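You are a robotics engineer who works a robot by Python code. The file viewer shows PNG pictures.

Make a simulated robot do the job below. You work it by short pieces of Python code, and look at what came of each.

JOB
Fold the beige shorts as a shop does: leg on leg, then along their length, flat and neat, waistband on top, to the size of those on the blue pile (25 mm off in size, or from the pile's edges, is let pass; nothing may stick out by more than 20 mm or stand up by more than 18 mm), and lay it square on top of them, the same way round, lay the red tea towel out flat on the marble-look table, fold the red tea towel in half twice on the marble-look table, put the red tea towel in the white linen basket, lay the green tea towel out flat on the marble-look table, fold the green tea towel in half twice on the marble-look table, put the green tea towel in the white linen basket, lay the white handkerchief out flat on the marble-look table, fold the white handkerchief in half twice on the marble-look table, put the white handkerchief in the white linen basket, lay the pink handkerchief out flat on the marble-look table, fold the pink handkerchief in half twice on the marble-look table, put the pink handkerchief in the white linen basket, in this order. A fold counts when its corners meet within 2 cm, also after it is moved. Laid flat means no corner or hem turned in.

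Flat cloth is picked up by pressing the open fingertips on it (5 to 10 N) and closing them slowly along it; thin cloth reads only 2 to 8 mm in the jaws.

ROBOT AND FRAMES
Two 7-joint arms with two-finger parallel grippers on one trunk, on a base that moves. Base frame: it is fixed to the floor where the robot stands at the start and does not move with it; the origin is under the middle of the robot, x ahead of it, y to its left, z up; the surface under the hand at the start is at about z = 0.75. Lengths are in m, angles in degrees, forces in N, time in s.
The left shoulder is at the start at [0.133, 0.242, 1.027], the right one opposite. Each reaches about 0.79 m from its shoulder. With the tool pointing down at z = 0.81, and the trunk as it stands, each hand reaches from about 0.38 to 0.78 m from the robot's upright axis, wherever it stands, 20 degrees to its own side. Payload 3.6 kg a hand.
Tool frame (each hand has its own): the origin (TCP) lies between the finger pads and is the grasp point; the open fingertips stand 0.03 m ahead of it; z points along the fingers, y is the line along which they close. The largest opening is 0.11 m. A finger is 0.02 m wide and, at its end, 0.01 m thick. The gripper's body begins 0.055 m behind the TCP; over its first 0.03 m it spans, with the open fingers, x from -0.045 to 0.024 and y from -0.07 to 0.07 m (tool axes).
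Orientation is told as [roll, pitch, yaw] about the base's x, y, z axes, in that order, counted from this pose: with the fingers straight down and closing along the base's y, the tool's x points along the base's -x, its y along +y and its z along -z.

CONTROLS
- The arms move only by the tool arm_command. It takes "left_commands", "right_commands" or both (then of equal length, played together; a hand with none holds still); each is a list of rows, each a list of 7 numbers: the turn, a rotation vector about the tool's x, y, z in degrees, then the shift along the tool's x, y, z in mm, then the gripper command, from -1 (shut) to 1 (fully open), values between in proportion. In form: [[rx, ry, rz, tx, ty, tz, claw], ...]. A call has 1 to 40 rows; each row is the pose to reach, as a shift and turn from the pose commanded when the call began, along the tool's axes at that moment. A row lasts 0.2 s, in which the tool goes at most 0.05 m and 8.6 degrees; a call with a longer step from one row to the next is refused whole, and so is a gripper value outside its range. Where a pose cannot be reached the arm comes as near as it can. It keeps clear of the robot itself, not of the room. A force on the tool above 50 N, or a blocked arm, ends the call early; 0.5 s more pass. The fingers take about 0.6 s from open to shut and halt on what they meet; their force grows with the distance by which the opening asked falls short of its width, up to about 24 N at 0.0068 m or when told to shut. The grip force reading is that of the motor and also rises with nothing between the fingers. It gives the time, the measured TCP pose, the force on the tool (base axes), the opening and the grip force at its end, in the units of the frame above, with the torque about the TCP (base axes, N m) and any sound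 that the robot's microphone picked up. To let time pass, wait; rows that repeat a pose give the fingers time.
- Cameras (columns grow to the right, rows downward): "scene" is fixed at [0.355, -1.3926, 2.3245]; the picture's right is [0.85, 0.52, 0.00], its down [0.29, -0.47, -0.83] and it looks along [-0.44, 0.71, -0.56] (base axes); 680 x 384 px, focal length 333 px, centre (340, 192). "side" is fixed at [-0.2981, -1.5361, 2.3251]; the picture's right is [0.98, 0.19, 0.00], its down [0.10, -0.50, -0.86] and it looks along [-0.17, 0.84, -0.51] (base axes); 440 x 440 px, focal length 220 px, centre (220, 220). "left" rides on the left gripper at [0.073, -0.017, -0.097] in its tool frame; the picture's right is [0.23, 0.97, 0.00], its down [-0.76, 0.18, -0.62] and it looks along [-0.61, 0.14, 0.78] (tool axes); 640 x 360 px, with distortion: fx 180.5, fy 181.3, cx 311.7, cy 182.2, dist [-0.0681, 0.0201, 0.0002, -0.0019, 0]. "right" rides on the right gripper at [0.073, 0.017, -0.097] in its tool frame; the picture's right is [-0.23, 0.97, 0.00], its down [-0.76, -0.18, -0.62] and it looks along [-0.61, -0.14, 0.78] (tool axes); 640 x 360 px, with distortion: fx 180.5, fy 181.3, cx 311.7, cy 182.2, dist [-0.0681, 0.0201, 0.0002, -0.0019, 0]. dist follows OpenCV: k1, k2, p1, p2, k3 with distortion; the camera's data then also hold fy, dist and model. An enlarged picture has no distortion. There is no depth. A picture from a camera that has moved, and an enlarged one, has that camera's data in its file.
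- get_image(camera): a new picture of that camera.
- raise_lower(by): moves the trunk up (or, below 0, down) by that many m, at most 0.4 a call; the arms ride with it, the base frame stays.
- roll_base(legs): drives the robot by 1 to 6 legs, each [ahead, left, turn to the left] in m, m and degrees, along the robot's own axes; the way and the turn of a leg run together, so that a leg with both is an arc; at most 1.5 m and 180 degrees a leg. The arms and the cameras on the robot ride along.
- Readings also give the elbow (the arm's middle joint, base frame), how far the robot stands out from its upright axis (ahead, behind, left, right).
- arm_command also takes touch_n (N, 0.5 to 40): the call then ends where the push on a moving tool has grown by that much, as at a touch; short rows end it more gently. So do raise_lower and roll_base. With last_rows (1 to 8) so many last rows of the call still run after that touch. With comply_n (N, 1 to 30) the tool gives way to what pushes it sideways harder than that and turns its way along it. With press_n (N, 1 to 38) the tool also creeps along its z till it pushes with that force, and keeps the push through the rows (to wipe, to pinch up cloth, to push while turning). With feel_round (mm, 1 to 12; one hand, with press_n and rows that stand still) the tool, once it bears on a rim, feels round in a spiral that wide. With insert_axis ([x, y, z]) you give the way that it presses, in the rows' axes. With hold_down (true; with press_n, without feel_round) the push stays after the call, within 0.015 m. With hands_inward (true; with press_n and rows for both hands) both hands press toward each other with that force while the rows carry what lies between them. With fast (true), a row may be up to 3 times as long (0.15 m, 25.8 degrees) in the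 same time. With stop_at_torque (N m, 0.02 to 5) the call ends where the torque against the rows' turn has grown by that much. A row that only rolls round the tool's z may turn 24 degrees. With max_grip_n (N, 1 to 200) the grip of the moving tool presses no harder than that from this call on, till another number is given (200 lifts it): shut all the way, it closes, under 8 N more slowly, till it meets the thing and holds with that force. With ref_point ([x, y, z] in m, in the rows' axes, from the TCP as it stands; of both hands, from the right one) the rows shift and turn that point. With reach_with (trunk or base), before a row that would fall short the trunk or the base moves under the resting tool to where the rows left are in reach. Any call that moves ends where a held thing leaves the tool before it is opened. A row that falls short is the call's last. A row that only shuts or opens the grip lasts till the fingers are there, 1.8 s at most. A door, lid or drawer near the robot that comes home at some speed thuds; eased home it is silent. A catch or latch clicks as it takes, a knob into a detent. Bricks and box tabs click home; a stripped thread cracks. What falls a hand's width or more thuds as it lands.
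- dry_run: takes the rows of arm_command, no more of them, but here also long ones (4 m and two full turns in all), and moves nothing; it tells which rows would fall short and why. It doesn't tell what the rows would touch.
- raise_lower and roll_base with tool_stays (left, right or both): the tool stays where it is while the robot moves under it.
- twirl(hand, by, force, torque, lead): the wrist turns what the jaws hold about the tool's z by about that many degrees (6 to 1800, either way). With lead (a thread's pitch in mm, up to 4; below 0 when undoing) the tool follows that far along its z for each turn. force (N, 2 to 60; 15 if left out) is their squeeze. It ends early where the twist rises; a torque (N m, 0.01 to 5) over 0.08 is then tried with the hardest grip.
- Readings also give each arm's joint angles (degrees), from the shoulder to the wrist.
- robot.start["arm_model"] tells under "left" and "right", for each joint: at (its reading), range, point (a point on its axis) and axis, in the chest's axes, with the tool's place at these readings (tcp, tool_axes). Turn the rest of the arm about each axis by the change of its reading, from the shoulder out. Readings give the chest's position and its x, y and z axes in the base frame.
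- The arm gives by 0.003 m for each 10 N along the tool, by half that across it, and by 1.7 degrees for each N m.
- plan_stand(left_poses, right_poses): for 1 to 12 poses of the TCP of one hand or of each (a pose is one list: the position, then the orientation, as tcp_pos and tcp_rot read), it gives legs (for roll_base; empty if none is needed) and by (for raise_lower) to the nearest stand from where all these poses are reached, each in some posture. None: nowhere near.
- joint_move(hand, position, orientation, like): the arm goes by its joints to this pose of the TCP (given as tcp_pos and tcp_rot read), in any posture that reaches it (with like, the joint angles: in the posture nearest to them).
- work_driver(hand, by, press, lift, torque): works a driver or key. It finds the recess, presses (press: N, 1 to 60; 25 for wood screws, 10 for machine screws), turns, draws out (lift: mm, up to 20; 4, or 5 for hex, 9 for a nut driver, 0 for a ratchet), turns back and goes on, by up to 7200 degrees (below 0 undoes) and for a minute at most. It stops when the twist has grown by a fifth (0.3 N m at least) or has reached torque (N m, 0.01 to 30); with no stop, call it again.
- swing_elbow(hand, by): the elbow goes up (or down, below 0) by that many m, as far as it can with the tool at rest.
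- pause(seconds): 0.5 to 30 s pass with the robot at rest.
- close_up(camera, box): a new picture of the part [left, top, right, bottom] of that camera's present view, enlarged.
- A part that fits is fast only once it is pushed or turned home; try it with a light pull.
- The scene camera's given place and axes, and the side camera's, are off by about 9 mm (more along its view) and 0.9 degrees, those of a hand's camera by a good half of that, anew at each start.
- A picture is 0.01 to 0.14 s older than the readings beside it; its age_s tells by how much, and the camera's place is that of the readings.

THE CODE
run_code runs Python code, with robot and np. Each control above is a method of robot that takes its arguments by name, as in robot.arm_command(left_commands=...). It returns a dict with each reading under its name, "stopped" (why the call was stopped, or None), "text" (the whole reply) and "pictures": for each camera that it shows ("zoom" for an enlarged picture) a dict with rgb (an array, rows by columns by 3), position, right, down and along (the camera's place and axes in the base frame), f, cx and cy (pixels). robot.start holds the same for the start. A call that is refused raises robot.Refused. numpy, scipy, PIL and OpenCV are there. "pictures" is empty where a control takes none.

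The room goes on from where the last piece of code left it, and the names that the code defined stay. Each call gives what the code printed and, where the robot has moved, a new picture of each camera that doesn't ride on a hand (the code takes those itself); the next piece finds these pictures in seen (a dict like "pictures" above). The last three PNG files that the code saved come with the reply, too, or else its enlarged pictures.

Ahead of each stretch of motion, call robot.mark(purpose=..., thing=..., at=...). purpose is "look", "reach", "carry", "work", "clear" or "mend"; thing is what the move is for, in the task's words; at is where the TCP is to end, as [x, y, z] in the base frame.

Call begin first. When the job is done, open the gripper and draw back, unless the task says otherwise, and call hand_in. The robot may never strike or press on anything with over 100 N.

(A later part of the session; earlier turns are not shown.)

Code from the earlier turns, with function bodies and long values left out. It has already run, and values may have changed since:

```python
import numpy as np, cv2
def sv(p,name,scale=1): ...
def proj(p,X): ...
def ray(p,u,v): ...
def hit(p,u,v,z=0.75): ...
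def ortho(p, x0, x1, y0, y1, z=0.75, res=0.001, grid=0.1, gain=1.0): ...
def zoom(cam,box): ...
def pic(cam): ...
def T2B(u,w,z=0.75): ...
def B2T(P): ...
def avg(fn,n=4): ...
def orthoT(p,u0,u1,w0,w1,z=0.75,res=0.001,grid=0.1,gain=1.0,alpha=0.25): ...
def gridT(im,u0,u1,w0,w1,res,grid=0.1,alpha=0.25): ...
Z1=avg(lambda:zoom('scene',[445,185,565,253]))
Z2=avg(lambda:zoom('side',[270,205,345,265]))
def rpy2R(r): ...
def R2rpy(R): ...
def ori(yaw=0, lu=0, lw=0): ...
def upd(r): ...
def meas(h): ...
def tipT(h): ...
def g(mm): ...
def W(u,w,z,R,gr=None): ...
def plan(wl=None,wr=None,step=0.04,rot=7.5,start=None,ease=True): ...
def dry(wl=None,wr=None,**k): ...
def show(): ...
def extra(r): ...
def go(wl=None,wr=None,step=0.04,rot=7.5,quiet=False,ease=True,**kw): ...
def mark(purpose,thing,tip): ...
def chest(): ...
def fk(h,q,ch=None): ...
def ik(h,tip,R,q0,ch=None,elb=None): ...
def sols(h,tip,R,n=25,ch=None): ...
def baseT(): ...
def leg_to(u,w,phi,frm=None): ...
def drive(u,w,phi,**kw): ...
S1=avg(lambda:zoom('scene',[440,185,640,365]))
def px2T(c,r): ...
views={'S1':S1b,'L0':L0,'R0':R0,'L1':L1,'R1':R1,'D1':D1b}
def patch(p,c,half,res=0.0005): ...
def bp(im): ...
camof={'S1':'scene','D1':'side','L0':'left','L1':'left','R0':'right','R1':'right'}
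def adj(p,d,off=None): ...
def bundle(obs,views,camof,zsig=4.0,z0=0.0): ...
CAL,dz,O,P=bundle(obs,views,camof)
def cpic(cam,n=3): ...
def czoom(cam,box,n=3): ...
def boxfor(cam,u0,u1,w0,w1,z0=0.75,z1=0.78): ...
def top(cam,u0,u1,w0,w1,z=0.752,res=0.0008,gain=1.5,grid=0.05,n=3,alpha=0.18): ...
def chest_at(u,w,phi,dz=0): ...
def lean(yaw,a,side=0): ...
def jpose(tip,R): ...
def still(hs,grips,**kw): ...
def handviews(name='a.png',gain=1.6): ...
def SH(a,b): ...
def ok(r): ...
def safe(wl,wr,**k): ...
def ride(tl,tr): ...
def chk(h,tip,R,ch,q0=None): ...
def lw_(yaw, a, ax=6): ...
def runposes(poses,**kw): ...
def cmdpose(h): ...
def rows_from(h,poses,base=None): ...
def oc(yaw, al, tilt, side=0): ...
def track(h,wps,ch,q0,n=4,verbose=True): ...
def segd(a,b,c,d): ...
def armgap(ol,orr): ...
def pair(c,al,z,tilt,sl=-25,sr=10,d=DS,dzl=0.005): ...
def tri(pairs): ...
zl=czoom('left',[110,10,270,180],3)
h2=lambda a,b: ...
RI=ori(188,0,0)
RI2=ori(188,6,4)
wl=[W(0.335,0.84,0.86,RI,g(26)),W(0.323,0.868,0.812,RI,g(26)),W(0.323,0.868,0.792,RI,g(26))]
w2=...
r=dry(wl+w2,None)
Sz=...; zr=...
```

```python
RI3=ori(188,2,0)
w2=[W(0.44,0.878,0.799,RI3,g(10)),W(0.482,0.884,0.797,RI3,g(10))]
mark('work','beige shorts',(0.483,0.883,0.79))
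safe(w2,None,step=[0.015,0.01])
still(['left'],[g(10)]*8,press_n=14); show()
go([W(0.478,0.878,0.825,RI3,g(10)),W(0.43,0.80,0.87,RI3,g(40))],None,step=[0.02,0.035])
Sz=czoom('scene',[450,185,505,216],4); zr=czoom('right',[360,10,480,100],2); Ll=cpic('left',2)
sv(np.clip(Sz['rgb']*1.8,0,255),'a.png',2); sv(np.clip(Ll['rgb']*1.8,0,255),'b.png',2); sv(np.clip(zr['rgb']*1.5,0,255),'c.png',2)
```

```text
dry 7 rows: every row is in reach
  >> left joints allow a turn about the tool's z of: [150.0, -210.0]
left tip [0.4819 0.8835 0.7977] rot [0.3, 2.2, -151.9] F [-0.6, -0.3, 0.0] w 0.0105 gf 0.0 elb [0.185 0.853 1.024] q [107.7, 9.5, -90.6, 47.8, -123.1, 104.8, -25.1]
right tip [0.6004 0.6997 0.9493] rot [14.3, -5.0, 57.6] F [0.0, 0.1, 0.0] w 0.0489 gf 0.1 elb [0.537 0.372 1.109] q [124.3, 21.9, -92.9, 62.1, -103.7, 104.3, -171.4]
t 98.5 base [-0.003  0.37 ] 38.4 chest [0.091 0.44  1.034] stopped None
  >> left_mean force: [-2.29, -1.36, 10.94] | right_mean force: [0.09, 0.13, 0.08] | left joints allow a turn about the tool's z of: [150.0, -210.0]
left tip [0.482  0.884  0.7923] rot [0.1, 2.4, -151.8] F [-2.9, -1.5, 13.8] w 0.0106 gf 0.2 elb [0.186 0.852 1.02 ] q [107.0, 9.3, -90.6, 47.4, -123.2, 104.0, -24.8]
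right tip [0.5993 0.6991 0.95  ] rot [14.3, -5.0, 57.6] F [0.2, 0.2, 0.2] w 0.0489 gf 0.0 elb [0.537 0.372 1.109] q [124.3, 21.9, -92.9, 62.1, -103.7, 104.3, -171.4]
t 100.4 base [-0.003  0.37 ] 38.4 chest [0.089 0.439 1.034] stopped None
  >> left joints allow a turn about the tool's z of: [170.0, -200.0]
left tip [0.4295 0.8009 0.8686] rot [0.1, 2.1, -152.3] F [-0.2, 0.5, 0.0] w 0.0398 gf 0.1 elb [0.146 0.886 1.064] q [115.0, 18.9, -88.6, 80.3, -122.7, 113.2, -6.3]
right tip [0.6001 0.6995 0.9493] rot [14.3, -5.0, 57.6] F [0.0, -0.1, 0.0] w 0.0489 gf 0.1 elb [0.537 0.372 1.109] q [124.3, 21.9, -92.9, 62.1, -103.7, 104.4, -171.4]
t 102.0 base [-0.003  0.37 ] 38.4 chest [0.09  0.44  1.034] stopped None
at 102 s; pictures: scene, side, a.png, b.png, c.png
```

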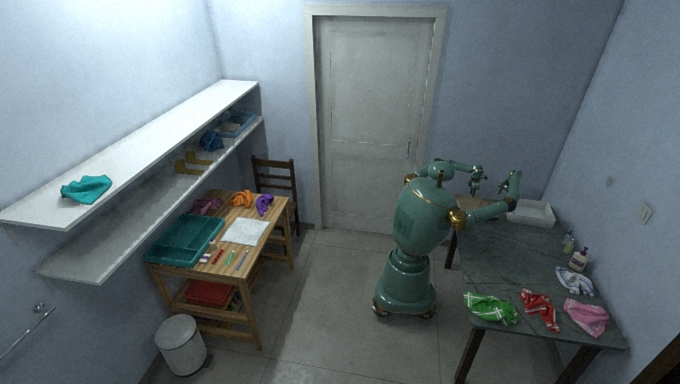

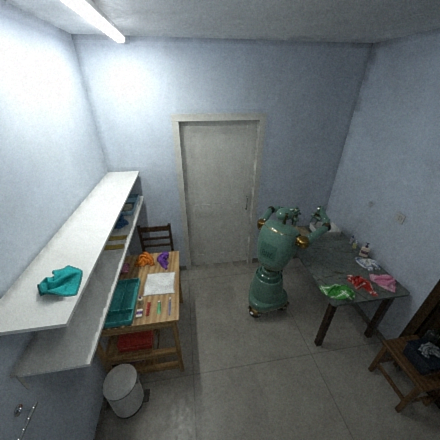

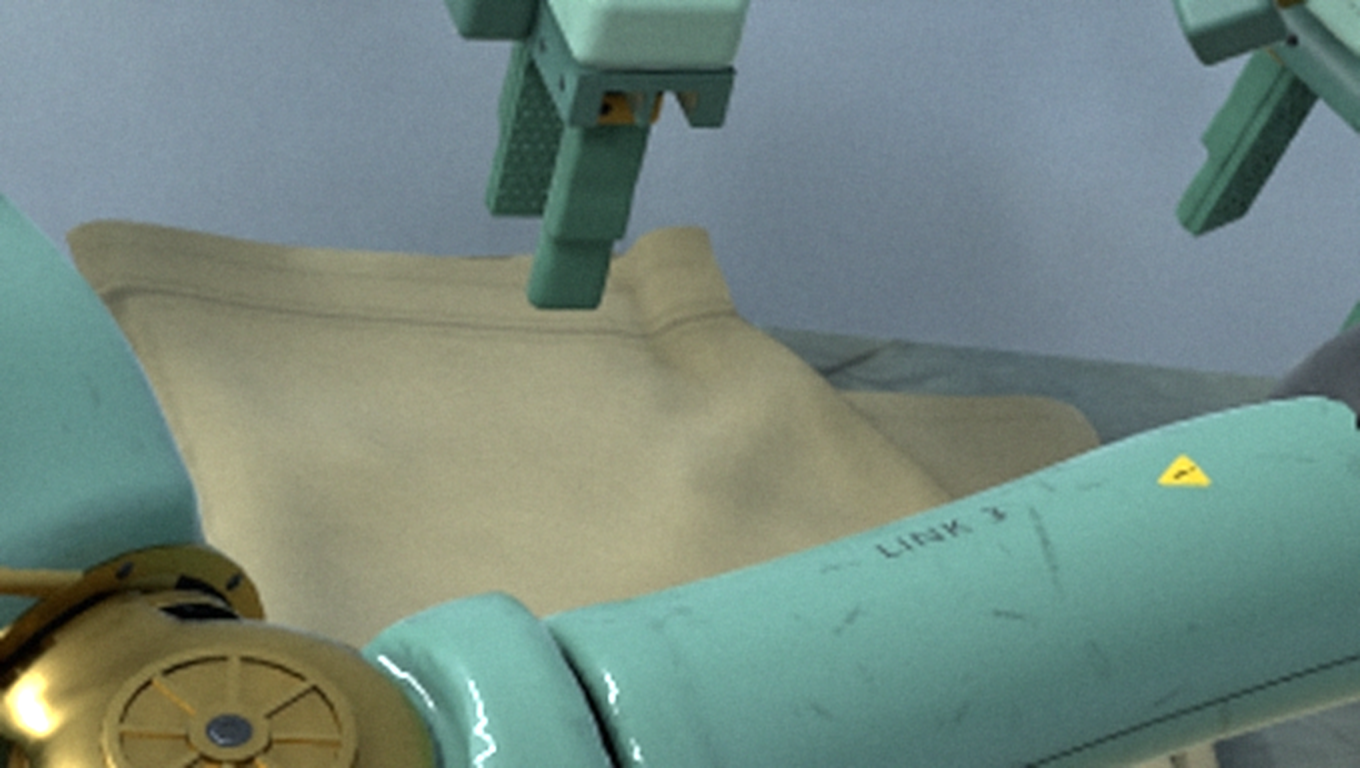

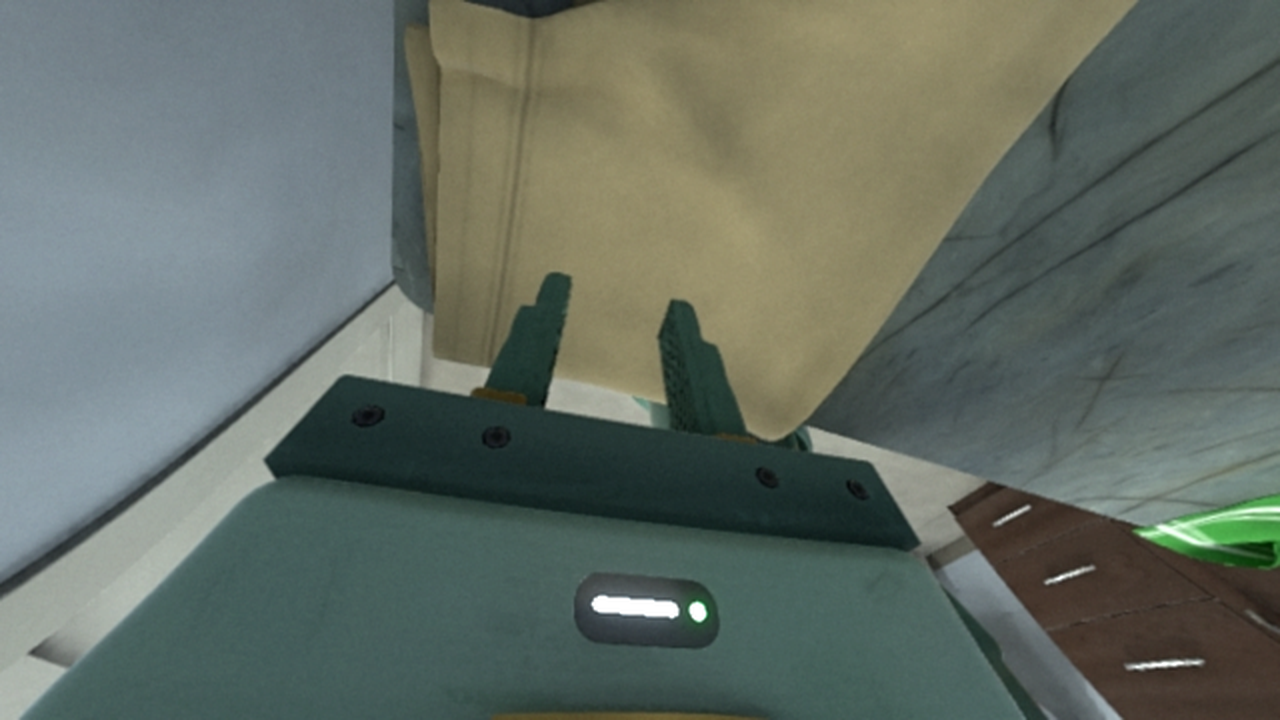

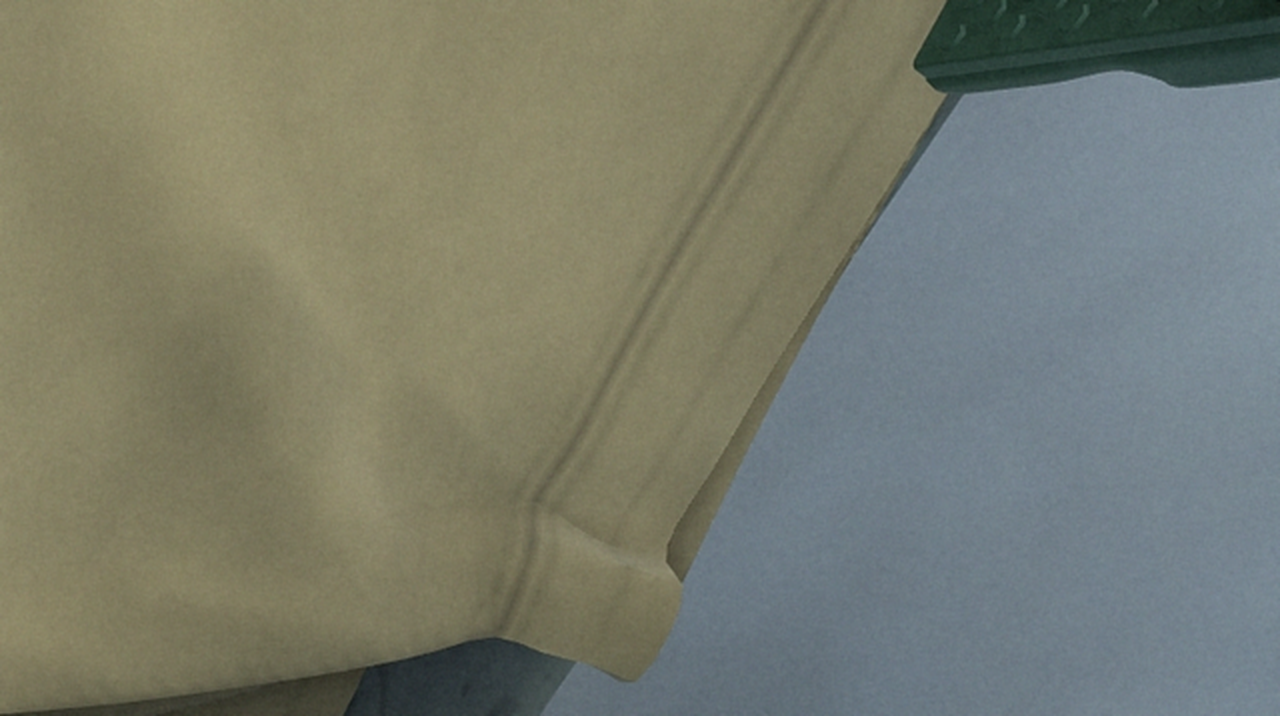

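```python
print('corner',tri([(Sz,h2(706,229)),(zr,h2(633,682))]))
print('seam end',tri([(Sz,h2(732,311)),(zr,h2(500,636)),(Ll,h2(533,16))]))
print('seam valley',tri([(Sz,h2(648,334)),(zr,h2(535,502)),(Ll,h2(527,80))]))
print('hump',tri([(Sz,h2(655,230)),(zr,h2(682,600))]))
print('fold corner',tri([(Sz,h2(75,228)),(Ll,h2(433,355))]))
Rr=cpic('right',2)
pile=np.array([(0.343,0.627),(0.612,0.662),(0.622,0.69),(0.617,0.835),(0.60,0.85),(0.53,0.843),(0.50,0.875),(0.495,0.912),(0.305,0.89)])
def withpile(p,z):
    im=orthoT(p,0.25,0.70,0.56,1.0,z=z,res=0.0007,gain=1.6,grid=0.05,alpha=0.1)
    cv2.polylines(im,[np.round(np.c_[(1.0-pile[:,1])/0.0007,(0.70-pile[:,0])/0.0007]).astype(np.int32)],True,(0,0,255),1); return im
sv(np.hstack([withpile(Ll,0.789),withpile(Rr,0.787)]),'a.png')
```

```text
corner (array([0.5014, 0.9147, 0.8028]), array([0.5, 0.5]))
seam end (array([0.5071, 0.8696, 0.8032]), array([3.6, 2.7, 3.2]))
seam valley (array([0.4838, 0.8691, 0.7905]), array([3. , 2.1, 3.9]))
hump (array([0.4847, 0.9102, 0.8038]), array([1.1, 1.1]))
fold corner (array([0.3064, 0.8958, 0.7886]), array([0.2, 0.2]))
at 102 s; pictures: a.png
```

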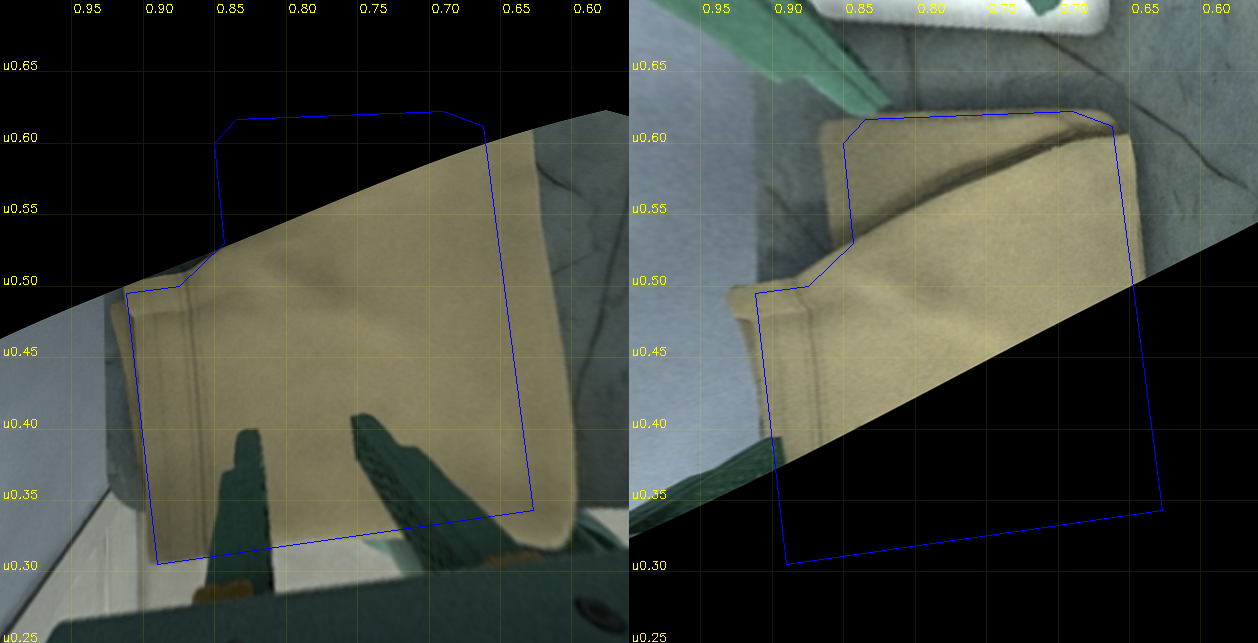

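```python
RP=ori(97,0,0); RQ=ori(-83,0,0)
wl=[W(0.402,0.66,0.84,ori(110),g(70)),W(0.40,0.647,0.803,RP,g(70))]
wr=[W(0.61,0.66,0.93,ori(-10,0,5),g(60)),W(0.62,0.63,0.92,ori(-40,0,5),g(70))]
wl2=[W(0.39,0.65,0.84,RP,g(70)),W(0.35,0.68,0.93,ori(80),g(70)),W(0.33,0.70,0.96,ori(70),g(70))]
wr2=[W(0.59,0.645,0.89,ori(-65),g(70)),W(0.557,0.664,0.835,RQ,g(70)),W(0.555,0.664,0.80,RQ,g(70))]
r=dry(wl+wl2,wr+wr2)
if ok(r):
    mark('work','beige shorts',(0.40,0.647,0.795))
    go(wl,wr,step=[0.045,0.02],quiet=True)
    still(['left'],[g(70)]*8,press_n=14); show()
    mark('work','beige shorts',(0.555,0.664,0.795))
    go(wl2,wr2,step=[0.04,0.04,0.02],quiet=True)
    still(['right'],[g(70)]*8,press_n=14); show()
    handviews()
```

```text
dry 23 rows: every row is in reach
  >> left joints allow a turn about the tool's z of: [110.0, -260.0] | right joints allow a turn about the tool's z of: [290.0, -80.0]
  >> left_mean force: [0.03, -0.18, 8.95] | right_mean force: [-0.05, 0.15, -0.23] | left joints allow a turn about the tool's z of: [110.0, -260.0]
left tip [0.4001 0.6453 0.7946] rot [0.2, 0.4, 117.2] F [-0.1, -0.9, 13.4] w 0.0696 gf 0.0 elb [0.191 0.845 1.046] q [112.2, 7.5, -96.6, 95.6, -117.4, 100.3, -64.6]
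right tip [0.6197 0.6301 0.9202] rot [3.9, 3.5, -19.8] F [0.1, 0.3, -0.3] w 0.0699 gf 0.1 elb [0.552 0.331 1.102] q [124.0, 29.9, -95.3, 73.2, -113.0, 111.2, -94.3]
t 107.4 base [-0.003  0.37 ] 38.4 chest [0.09  0.44  1.034] stopped None
  >> left joints allow a turn about the tool's z of: [70.0, -300.0] | right joints allow a turn about the tool's z of: [230.0, -140.0]
  >> left_mean force: [-0.14, 0.05, -0.26] | right_mean force: [0.98, -1.16, 8.34] | right joints allow a turn about the tool's z of: [220.0, -140.0]
left tip [0.3293 0.6997 0.9584] rot [0.0, -0.2, 90.0] F [-0.1, 0.0, -0.4] w 0.0697 gf 0.0 elb [0.108 0.883 1.155] q [133.6, 22.9, -90.8, 105.9, -102.4, 112.9, -102.1]
right tip [0.5552 0.6633 0.7862] rot [-0.1, -0.1, -62.9] F [1.3, -2.6, 13.3] w 0.0699 gf 0.3 elb [0.547 0.375 1.02 ] q [107.1, 22.7, -91.9, 78.3, -124.1, 105.9, -36.5]
t 111.6 base [-0.003  0.37 ] 38.4 chest [0.089 0.44  1.034] stopped None
at 112 s; pictures: scene, side, a.png
```

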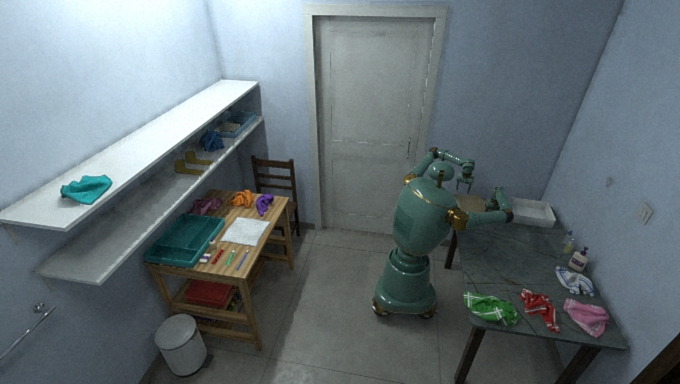

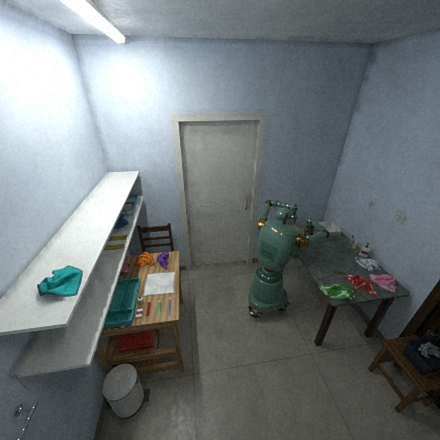

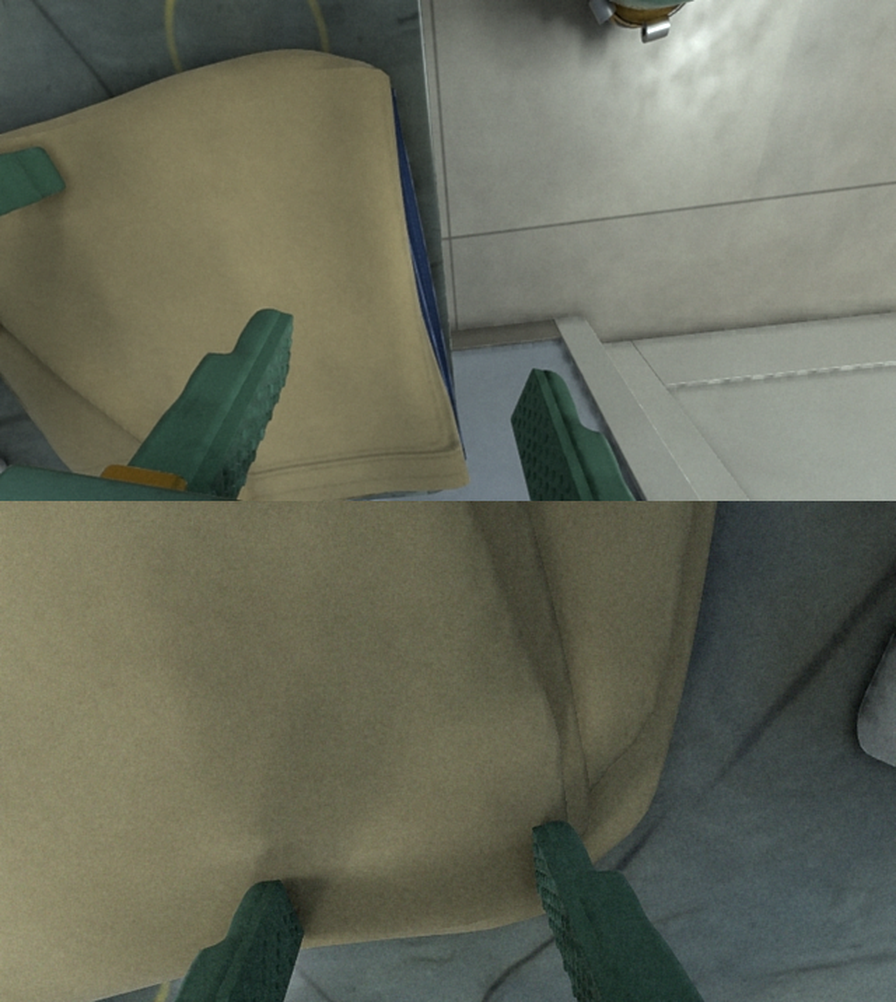

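```python
wl=[W(0.33,0.70,0.96,ori(70),g(70)),W(0.34,0.68,0.96,ori(65),g(60))]
wr=[W(0.555,0.66,0.83,RQ,g(70)),W(0.52,0.36,0.90,ori(0),g(60))]
mark('clear','beige shorts',(0.52,0.36,0.90))
safe(None,wr,step=[0.025,0.045])
Ll=cpic('left',2);Rr=cpic('right',2)
Sz=czoom('scene',[450,188,510,226],5)
sv(np.clip(Sz['rgb']*1.8,0,255),'b.png',2)
sv(np.hstack([withpile(Ll,0.795),withpile(Rr,0.795)]),'a.png')
sv(np.clip(czoom('right',[440,30,640,260],3)['rgb']*1.6,0,255),'c.png',2)
```

```text
dry 14 rows: every row is in reach
  >> right joints allow a turn about the tool's z of: [300.0, -40.0]
left tip [0.3303 0.7002 0.9583] rot [0.0, -0.2, 90.0] F [-0.2, -0.1, -0.2] w 0.0697 gf 0.1 elb [0.107 0.884 1.155] q [133.7, 23.0, -90.7, 105.9, -102.3, 112.9, -102.1]
right tip [0.5183 0.3604 0.8979] rot [0.1, 0.1, 20.0] F [0.3, 0.0, -0.1] w 0.0608 gf 0.0 elb [0.505 0.076 1.066] q [137.8, 79.1, -101.4, 132.8, -116.5, 122.7, -129.6]
t 114.9 base [-0.003  0.37 ] 38.4 chest [0.09  0.44  1.034] stopped None
at 115 s; pictures: scene, side, b.png, a.png, c.png
```

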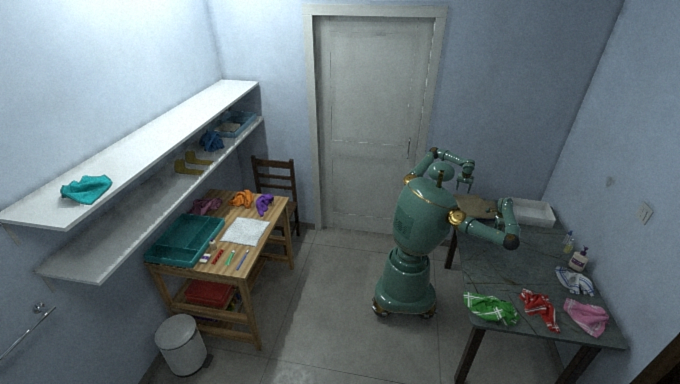

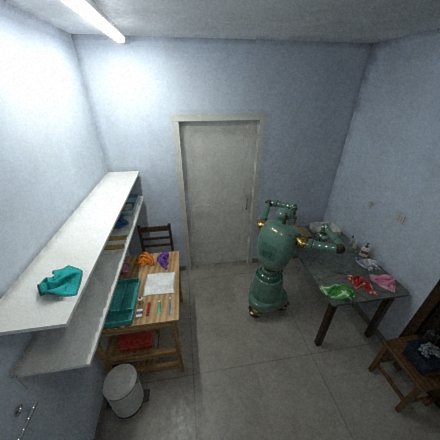

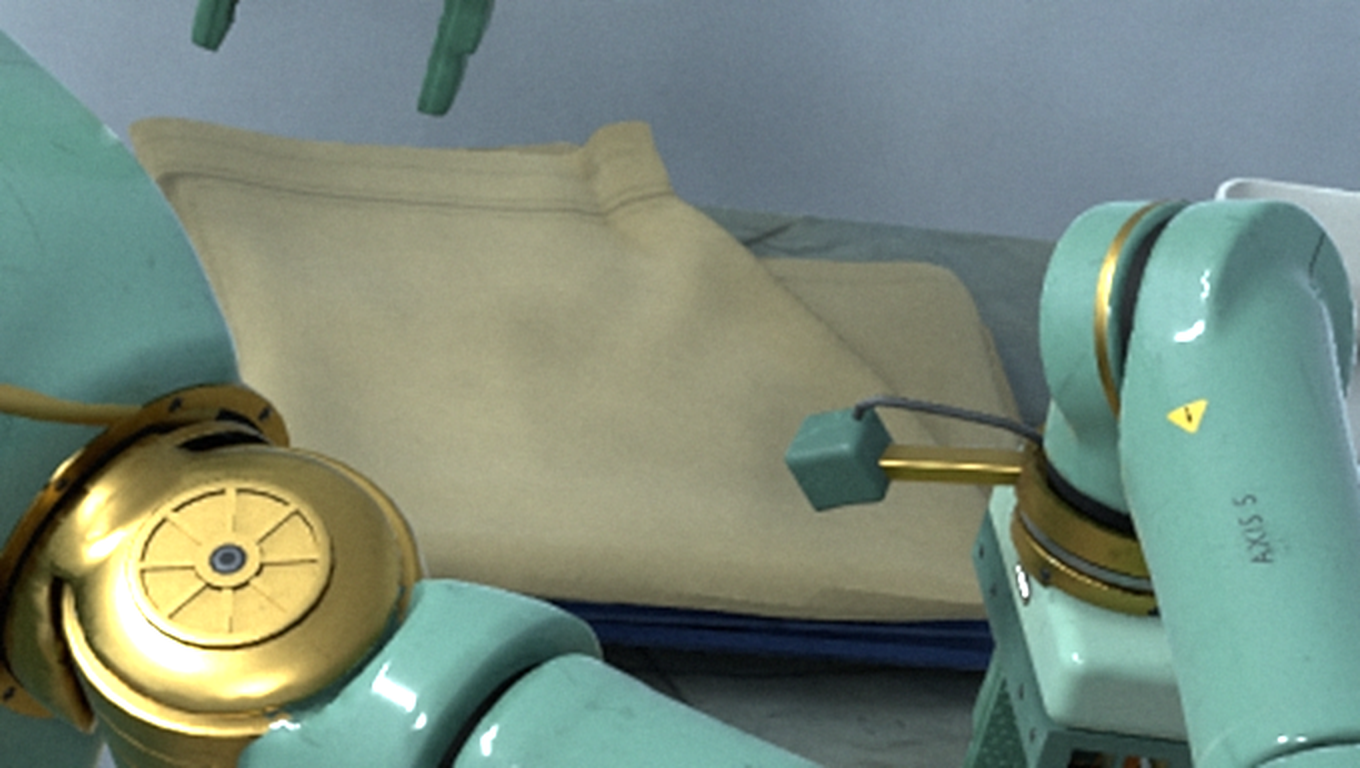

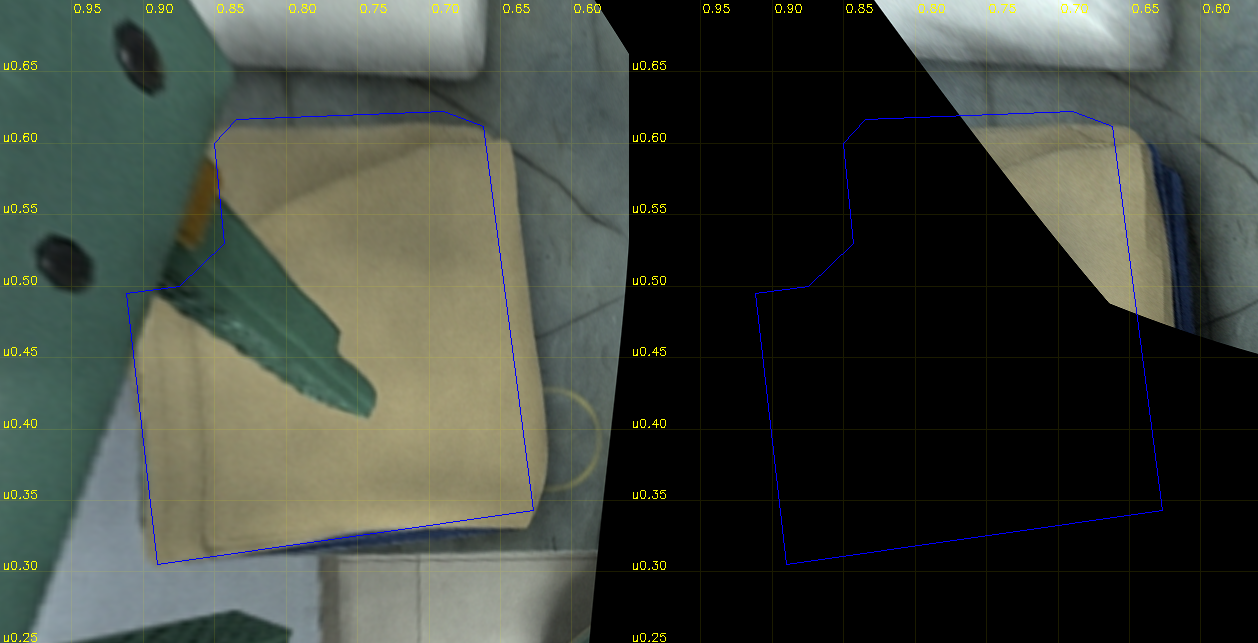

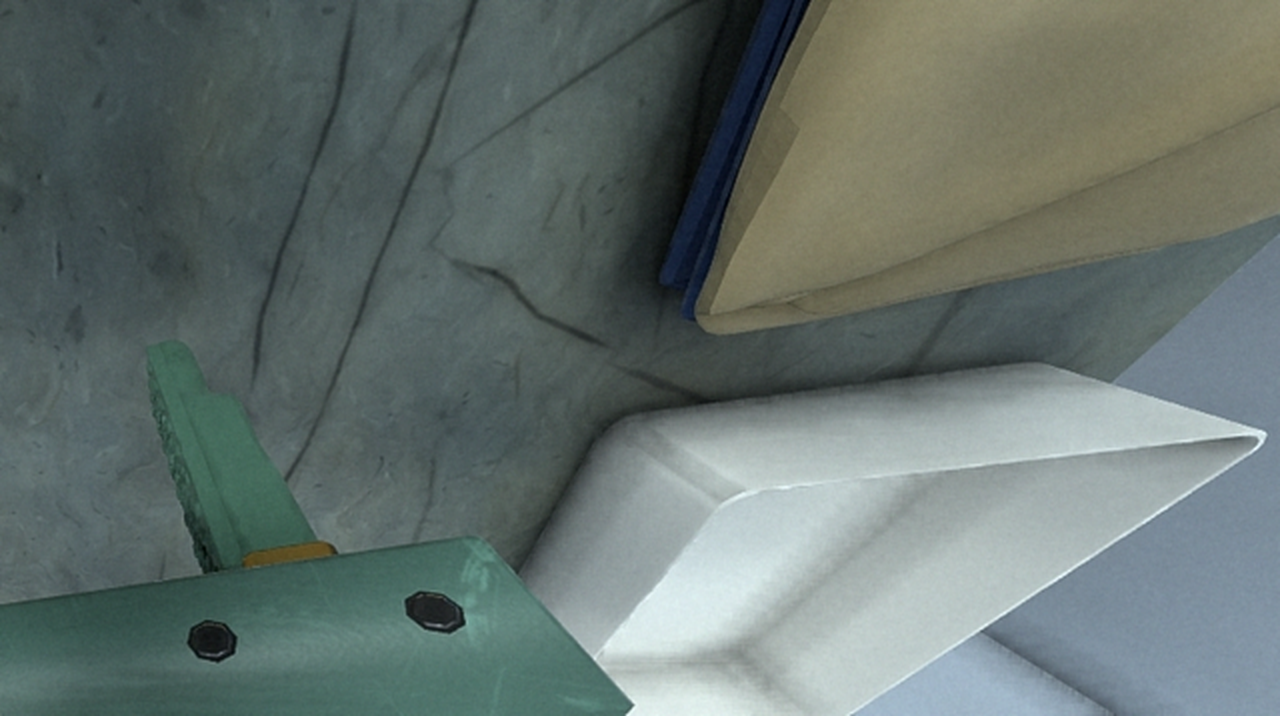

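```python
Lbefore=Ll
wr=[W(0.488,0.575,0.81,ori(-75),1),W(0.484,0.604,0.772,RQ,1),W(0.481,0.628,0.772,RQ,1)]
mark('work','beige shorts',(0.481,0.628,0.772))
if safe(None,wr,step=[0.045,0.02,0.005]):
    handviews('c.png')
    mark('clear','beige shorts',(0.52,0.40,0.90))
    go(None,[W(0.485,0.60,0.782,RQ,1),W(0.50,0.42,0.90,ori(-30),g(60))],step=[0.02,0.045])
    Ll=cpic('left',3)
    sv(np.hstack([withpile(Lbefore,0.792),withpile(Ll,0.792)]),'a.png')
    Sz=czoom('scene',[450,188,510,226],4); sv(np.clip(Sz['rgb']*1.8,0,255),'b.png',2)
```

```text
dry 19 rows: every row is in reach
  >> right joints allow a turn about the tool's z of: [210.0, -160.0]
left tip [0.3303 0.7003 0.9582] rot [0.0, -0.2, 90.0] F [-0.3, 0.2, -0.4] w 0.0697 gf 0.0 elb [0.108 0.883 1.155] q [133.7, 22.9, -90.8, 105.9, -102.4, 112.9, -102.1]
right tip [0.4827 0.6268 0.7713] rot [0.1, -0.2, -62.9] F [-0.2, 0.0, -0.2] w 0.1098 gf 0.0 elb [0.556 0.348 1.011] q [105.3, 27.9, -92.5, 99.9, -126.6, 105.1, -19.5]
t 118.8 base [-0.003  0.37 ] 38.4 chest [0.09  0.44  1.034] stopped None
  >> right joints allow a turn about the tool's z of: [280.0, -90.0]
left tip [0.3303 0.7003 0.9582] rot [0.0, -0.2, 90.0] F [-0.4, 0.2, -0.2] w 0.0697 gf 0.1 elb [0.107 0.884 1.155] q [133.7, 23.0, -90.8, 105.9, -102.4, 112.9, -102.1]
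right tip [0.4986 0.4206 0.9002] rot [-0.3, 0.0, -10.1] F [-0.1, 0.2, -0.3] w 0.0598 gf 0.1 elb [0.536 0.137 1.083] q [130.7, 66.2, -95.1, 130.5, -113.0, 118.2, -86.5]
t 121.4 base [-0.003  0.37 ] 38.4 chest [0.09  0.44  1.034] stopped None
at 121 s; pictures: scene, side, c.png, a.png, b.png
```

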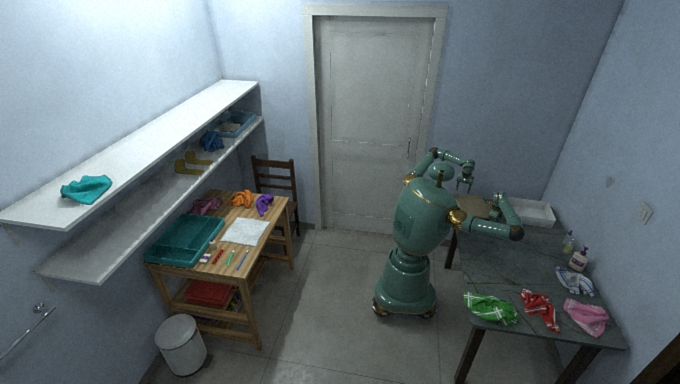

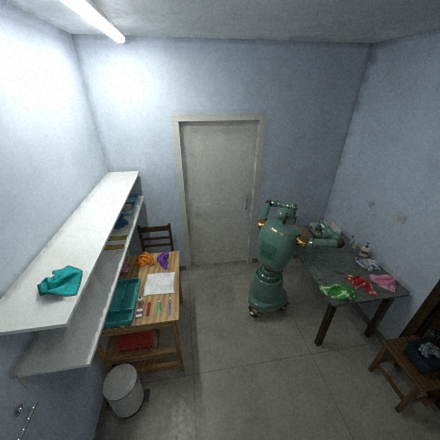

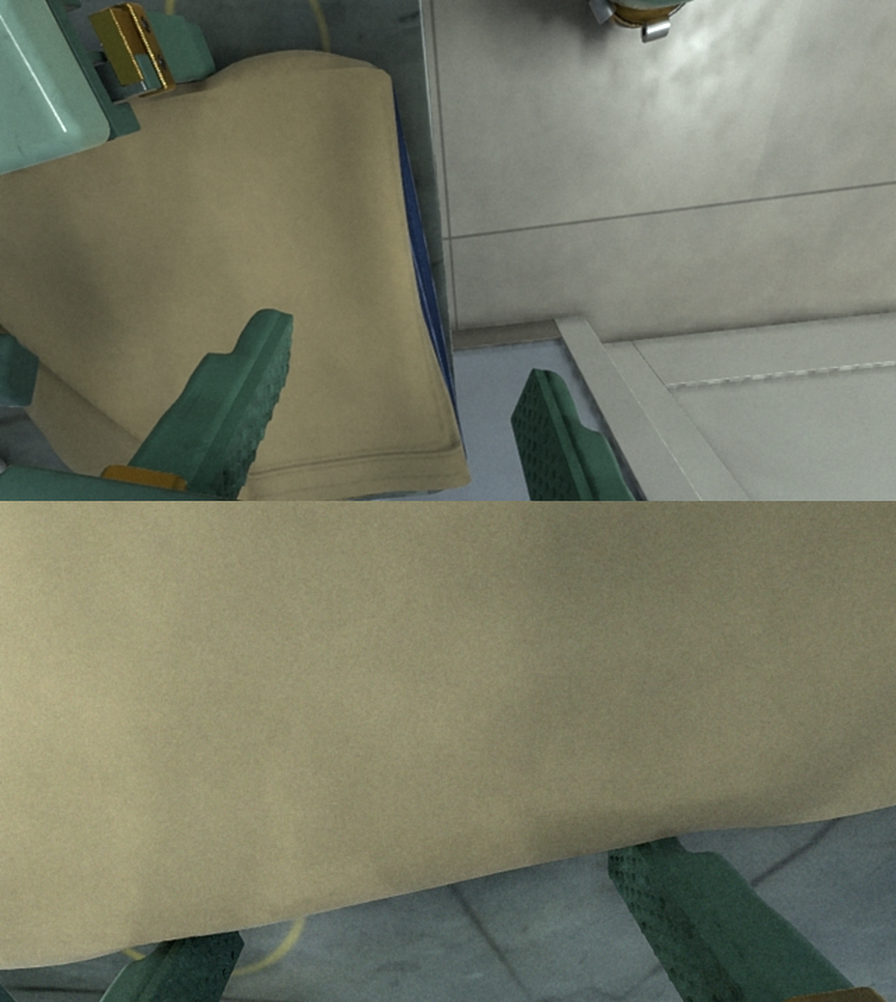

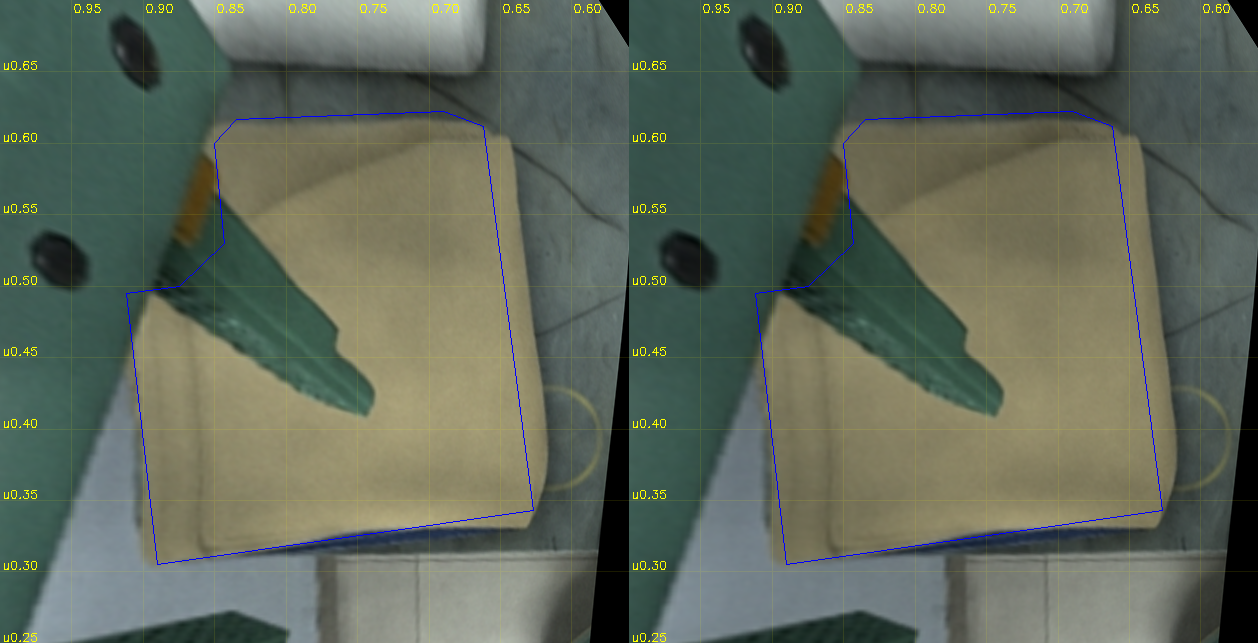

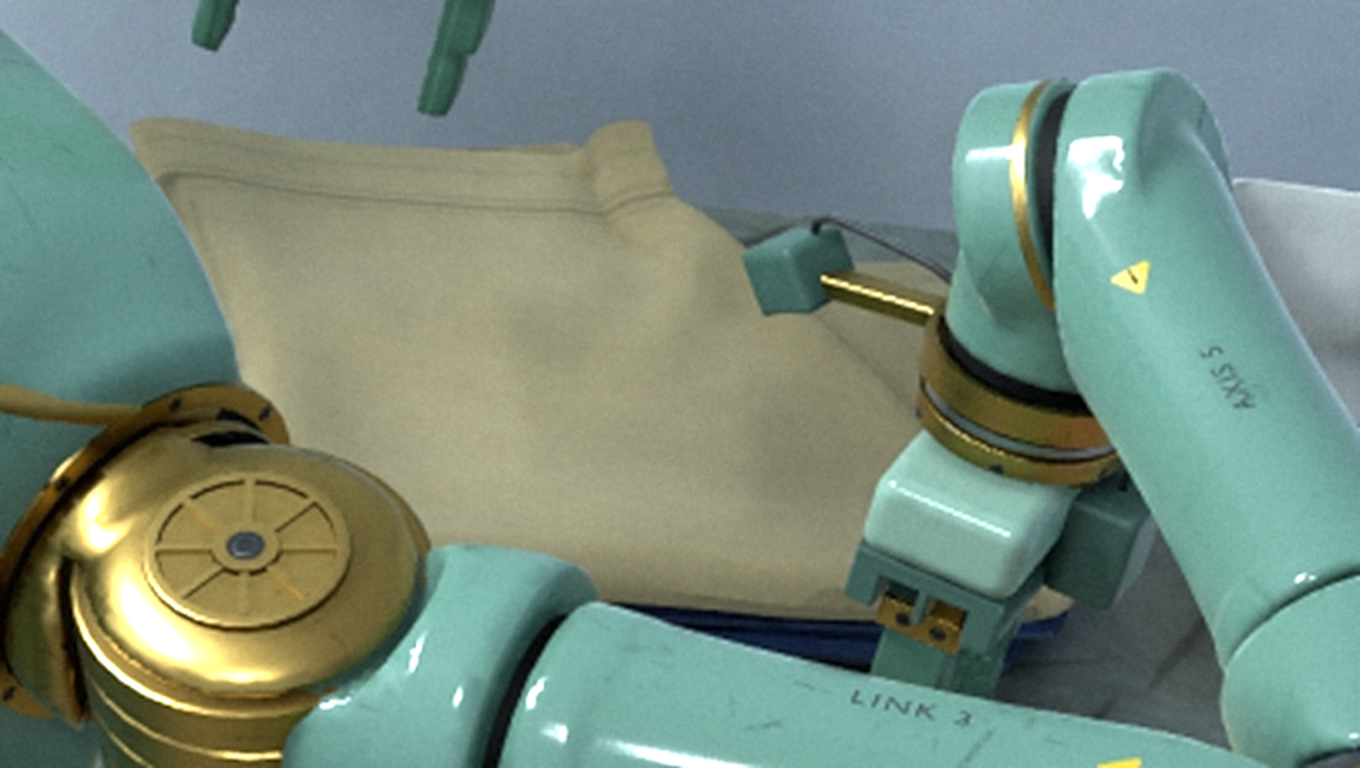

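```python
def lab(im,t): cv2.putText(im,t,(60,im.shape[0]-8),0,0.6,(255,255,255),1); return im
def ov(p,z,t,gain=2.3): return lab(orthoT(p,0.28,0.66,0.59,0.95,z=z,res=0.0007,gain=gain,grid=0.02,alpha=0.1),t)
z=0.780
ims=[ov(adj(views[v],CAL[camof[v]],O.get(v)),z,v) for v in('L0','L1','R1')]+[ov(adj(S1,CAL['scene']),z,'S1'),ov(adj(Z1,CAL['scene']),z,'Z1'),ov(adj(Z2,CAL['side']),z,'Z2')]
sv(np.vstack([np.hstack(ims[:3]),np.hstack(ims[3:])]),'a.png')
```

```text
at 121 s; pictures: a.png
```

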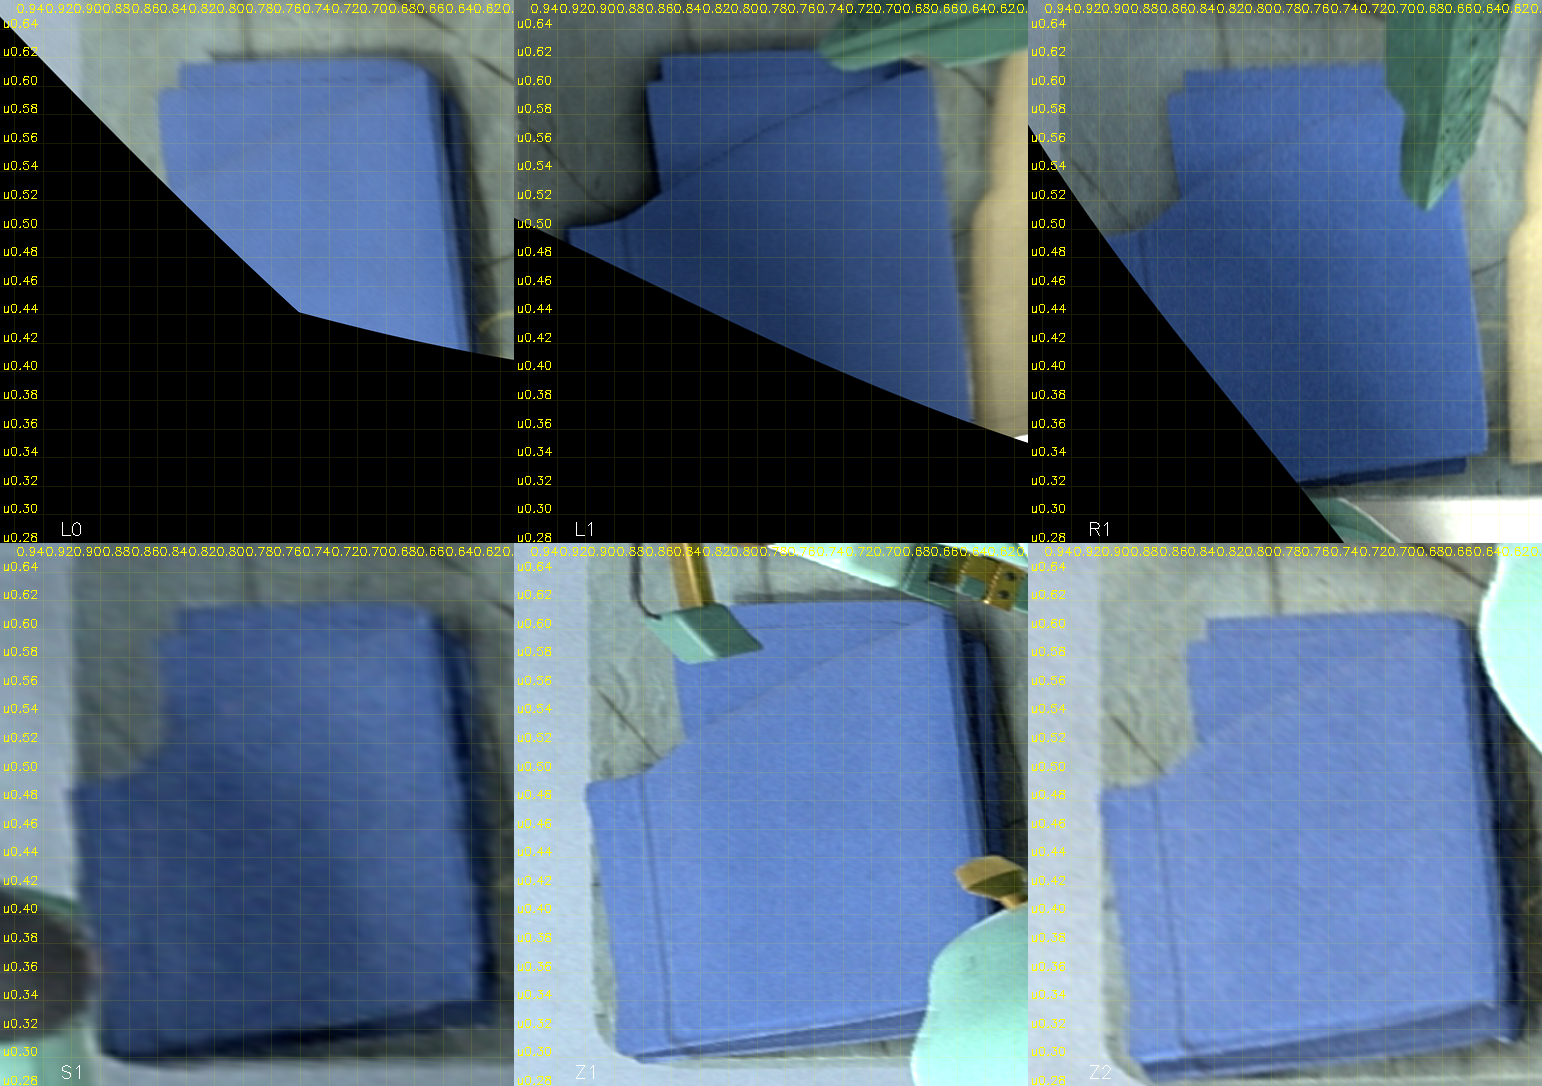

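```python
Sz=czoom('scene',[450,188,510,226],8); Rr=cpic('right',3)
def ov2(p,z,t,gain=1.7): 
    im=orthoT(p,0.28,0.66,0.59,0.95,z=z,res=0.0005,gain=gain,grid=0.02,alpha=0.12); return lab(im,t)
sv(np.hstack([ov2(Sz,0.788,'scene .788'),ov2(adj(Z1,CAL['scene']),0.775,'blue .775',2.2)]),'a.png')
sv(np.hstack([ov2(Ll,0.788,'left .788'),ov2(Rr,0.785,'right .785')]),'b.png')
print(B2T(Ll['position']),B2T(Rr['position']))
```

```text
[0.31656632 0.62296504 1.08814746] [0.44333372 0.47230368 1.02592457]
at 121 s; pictures: a.png, b.png
```

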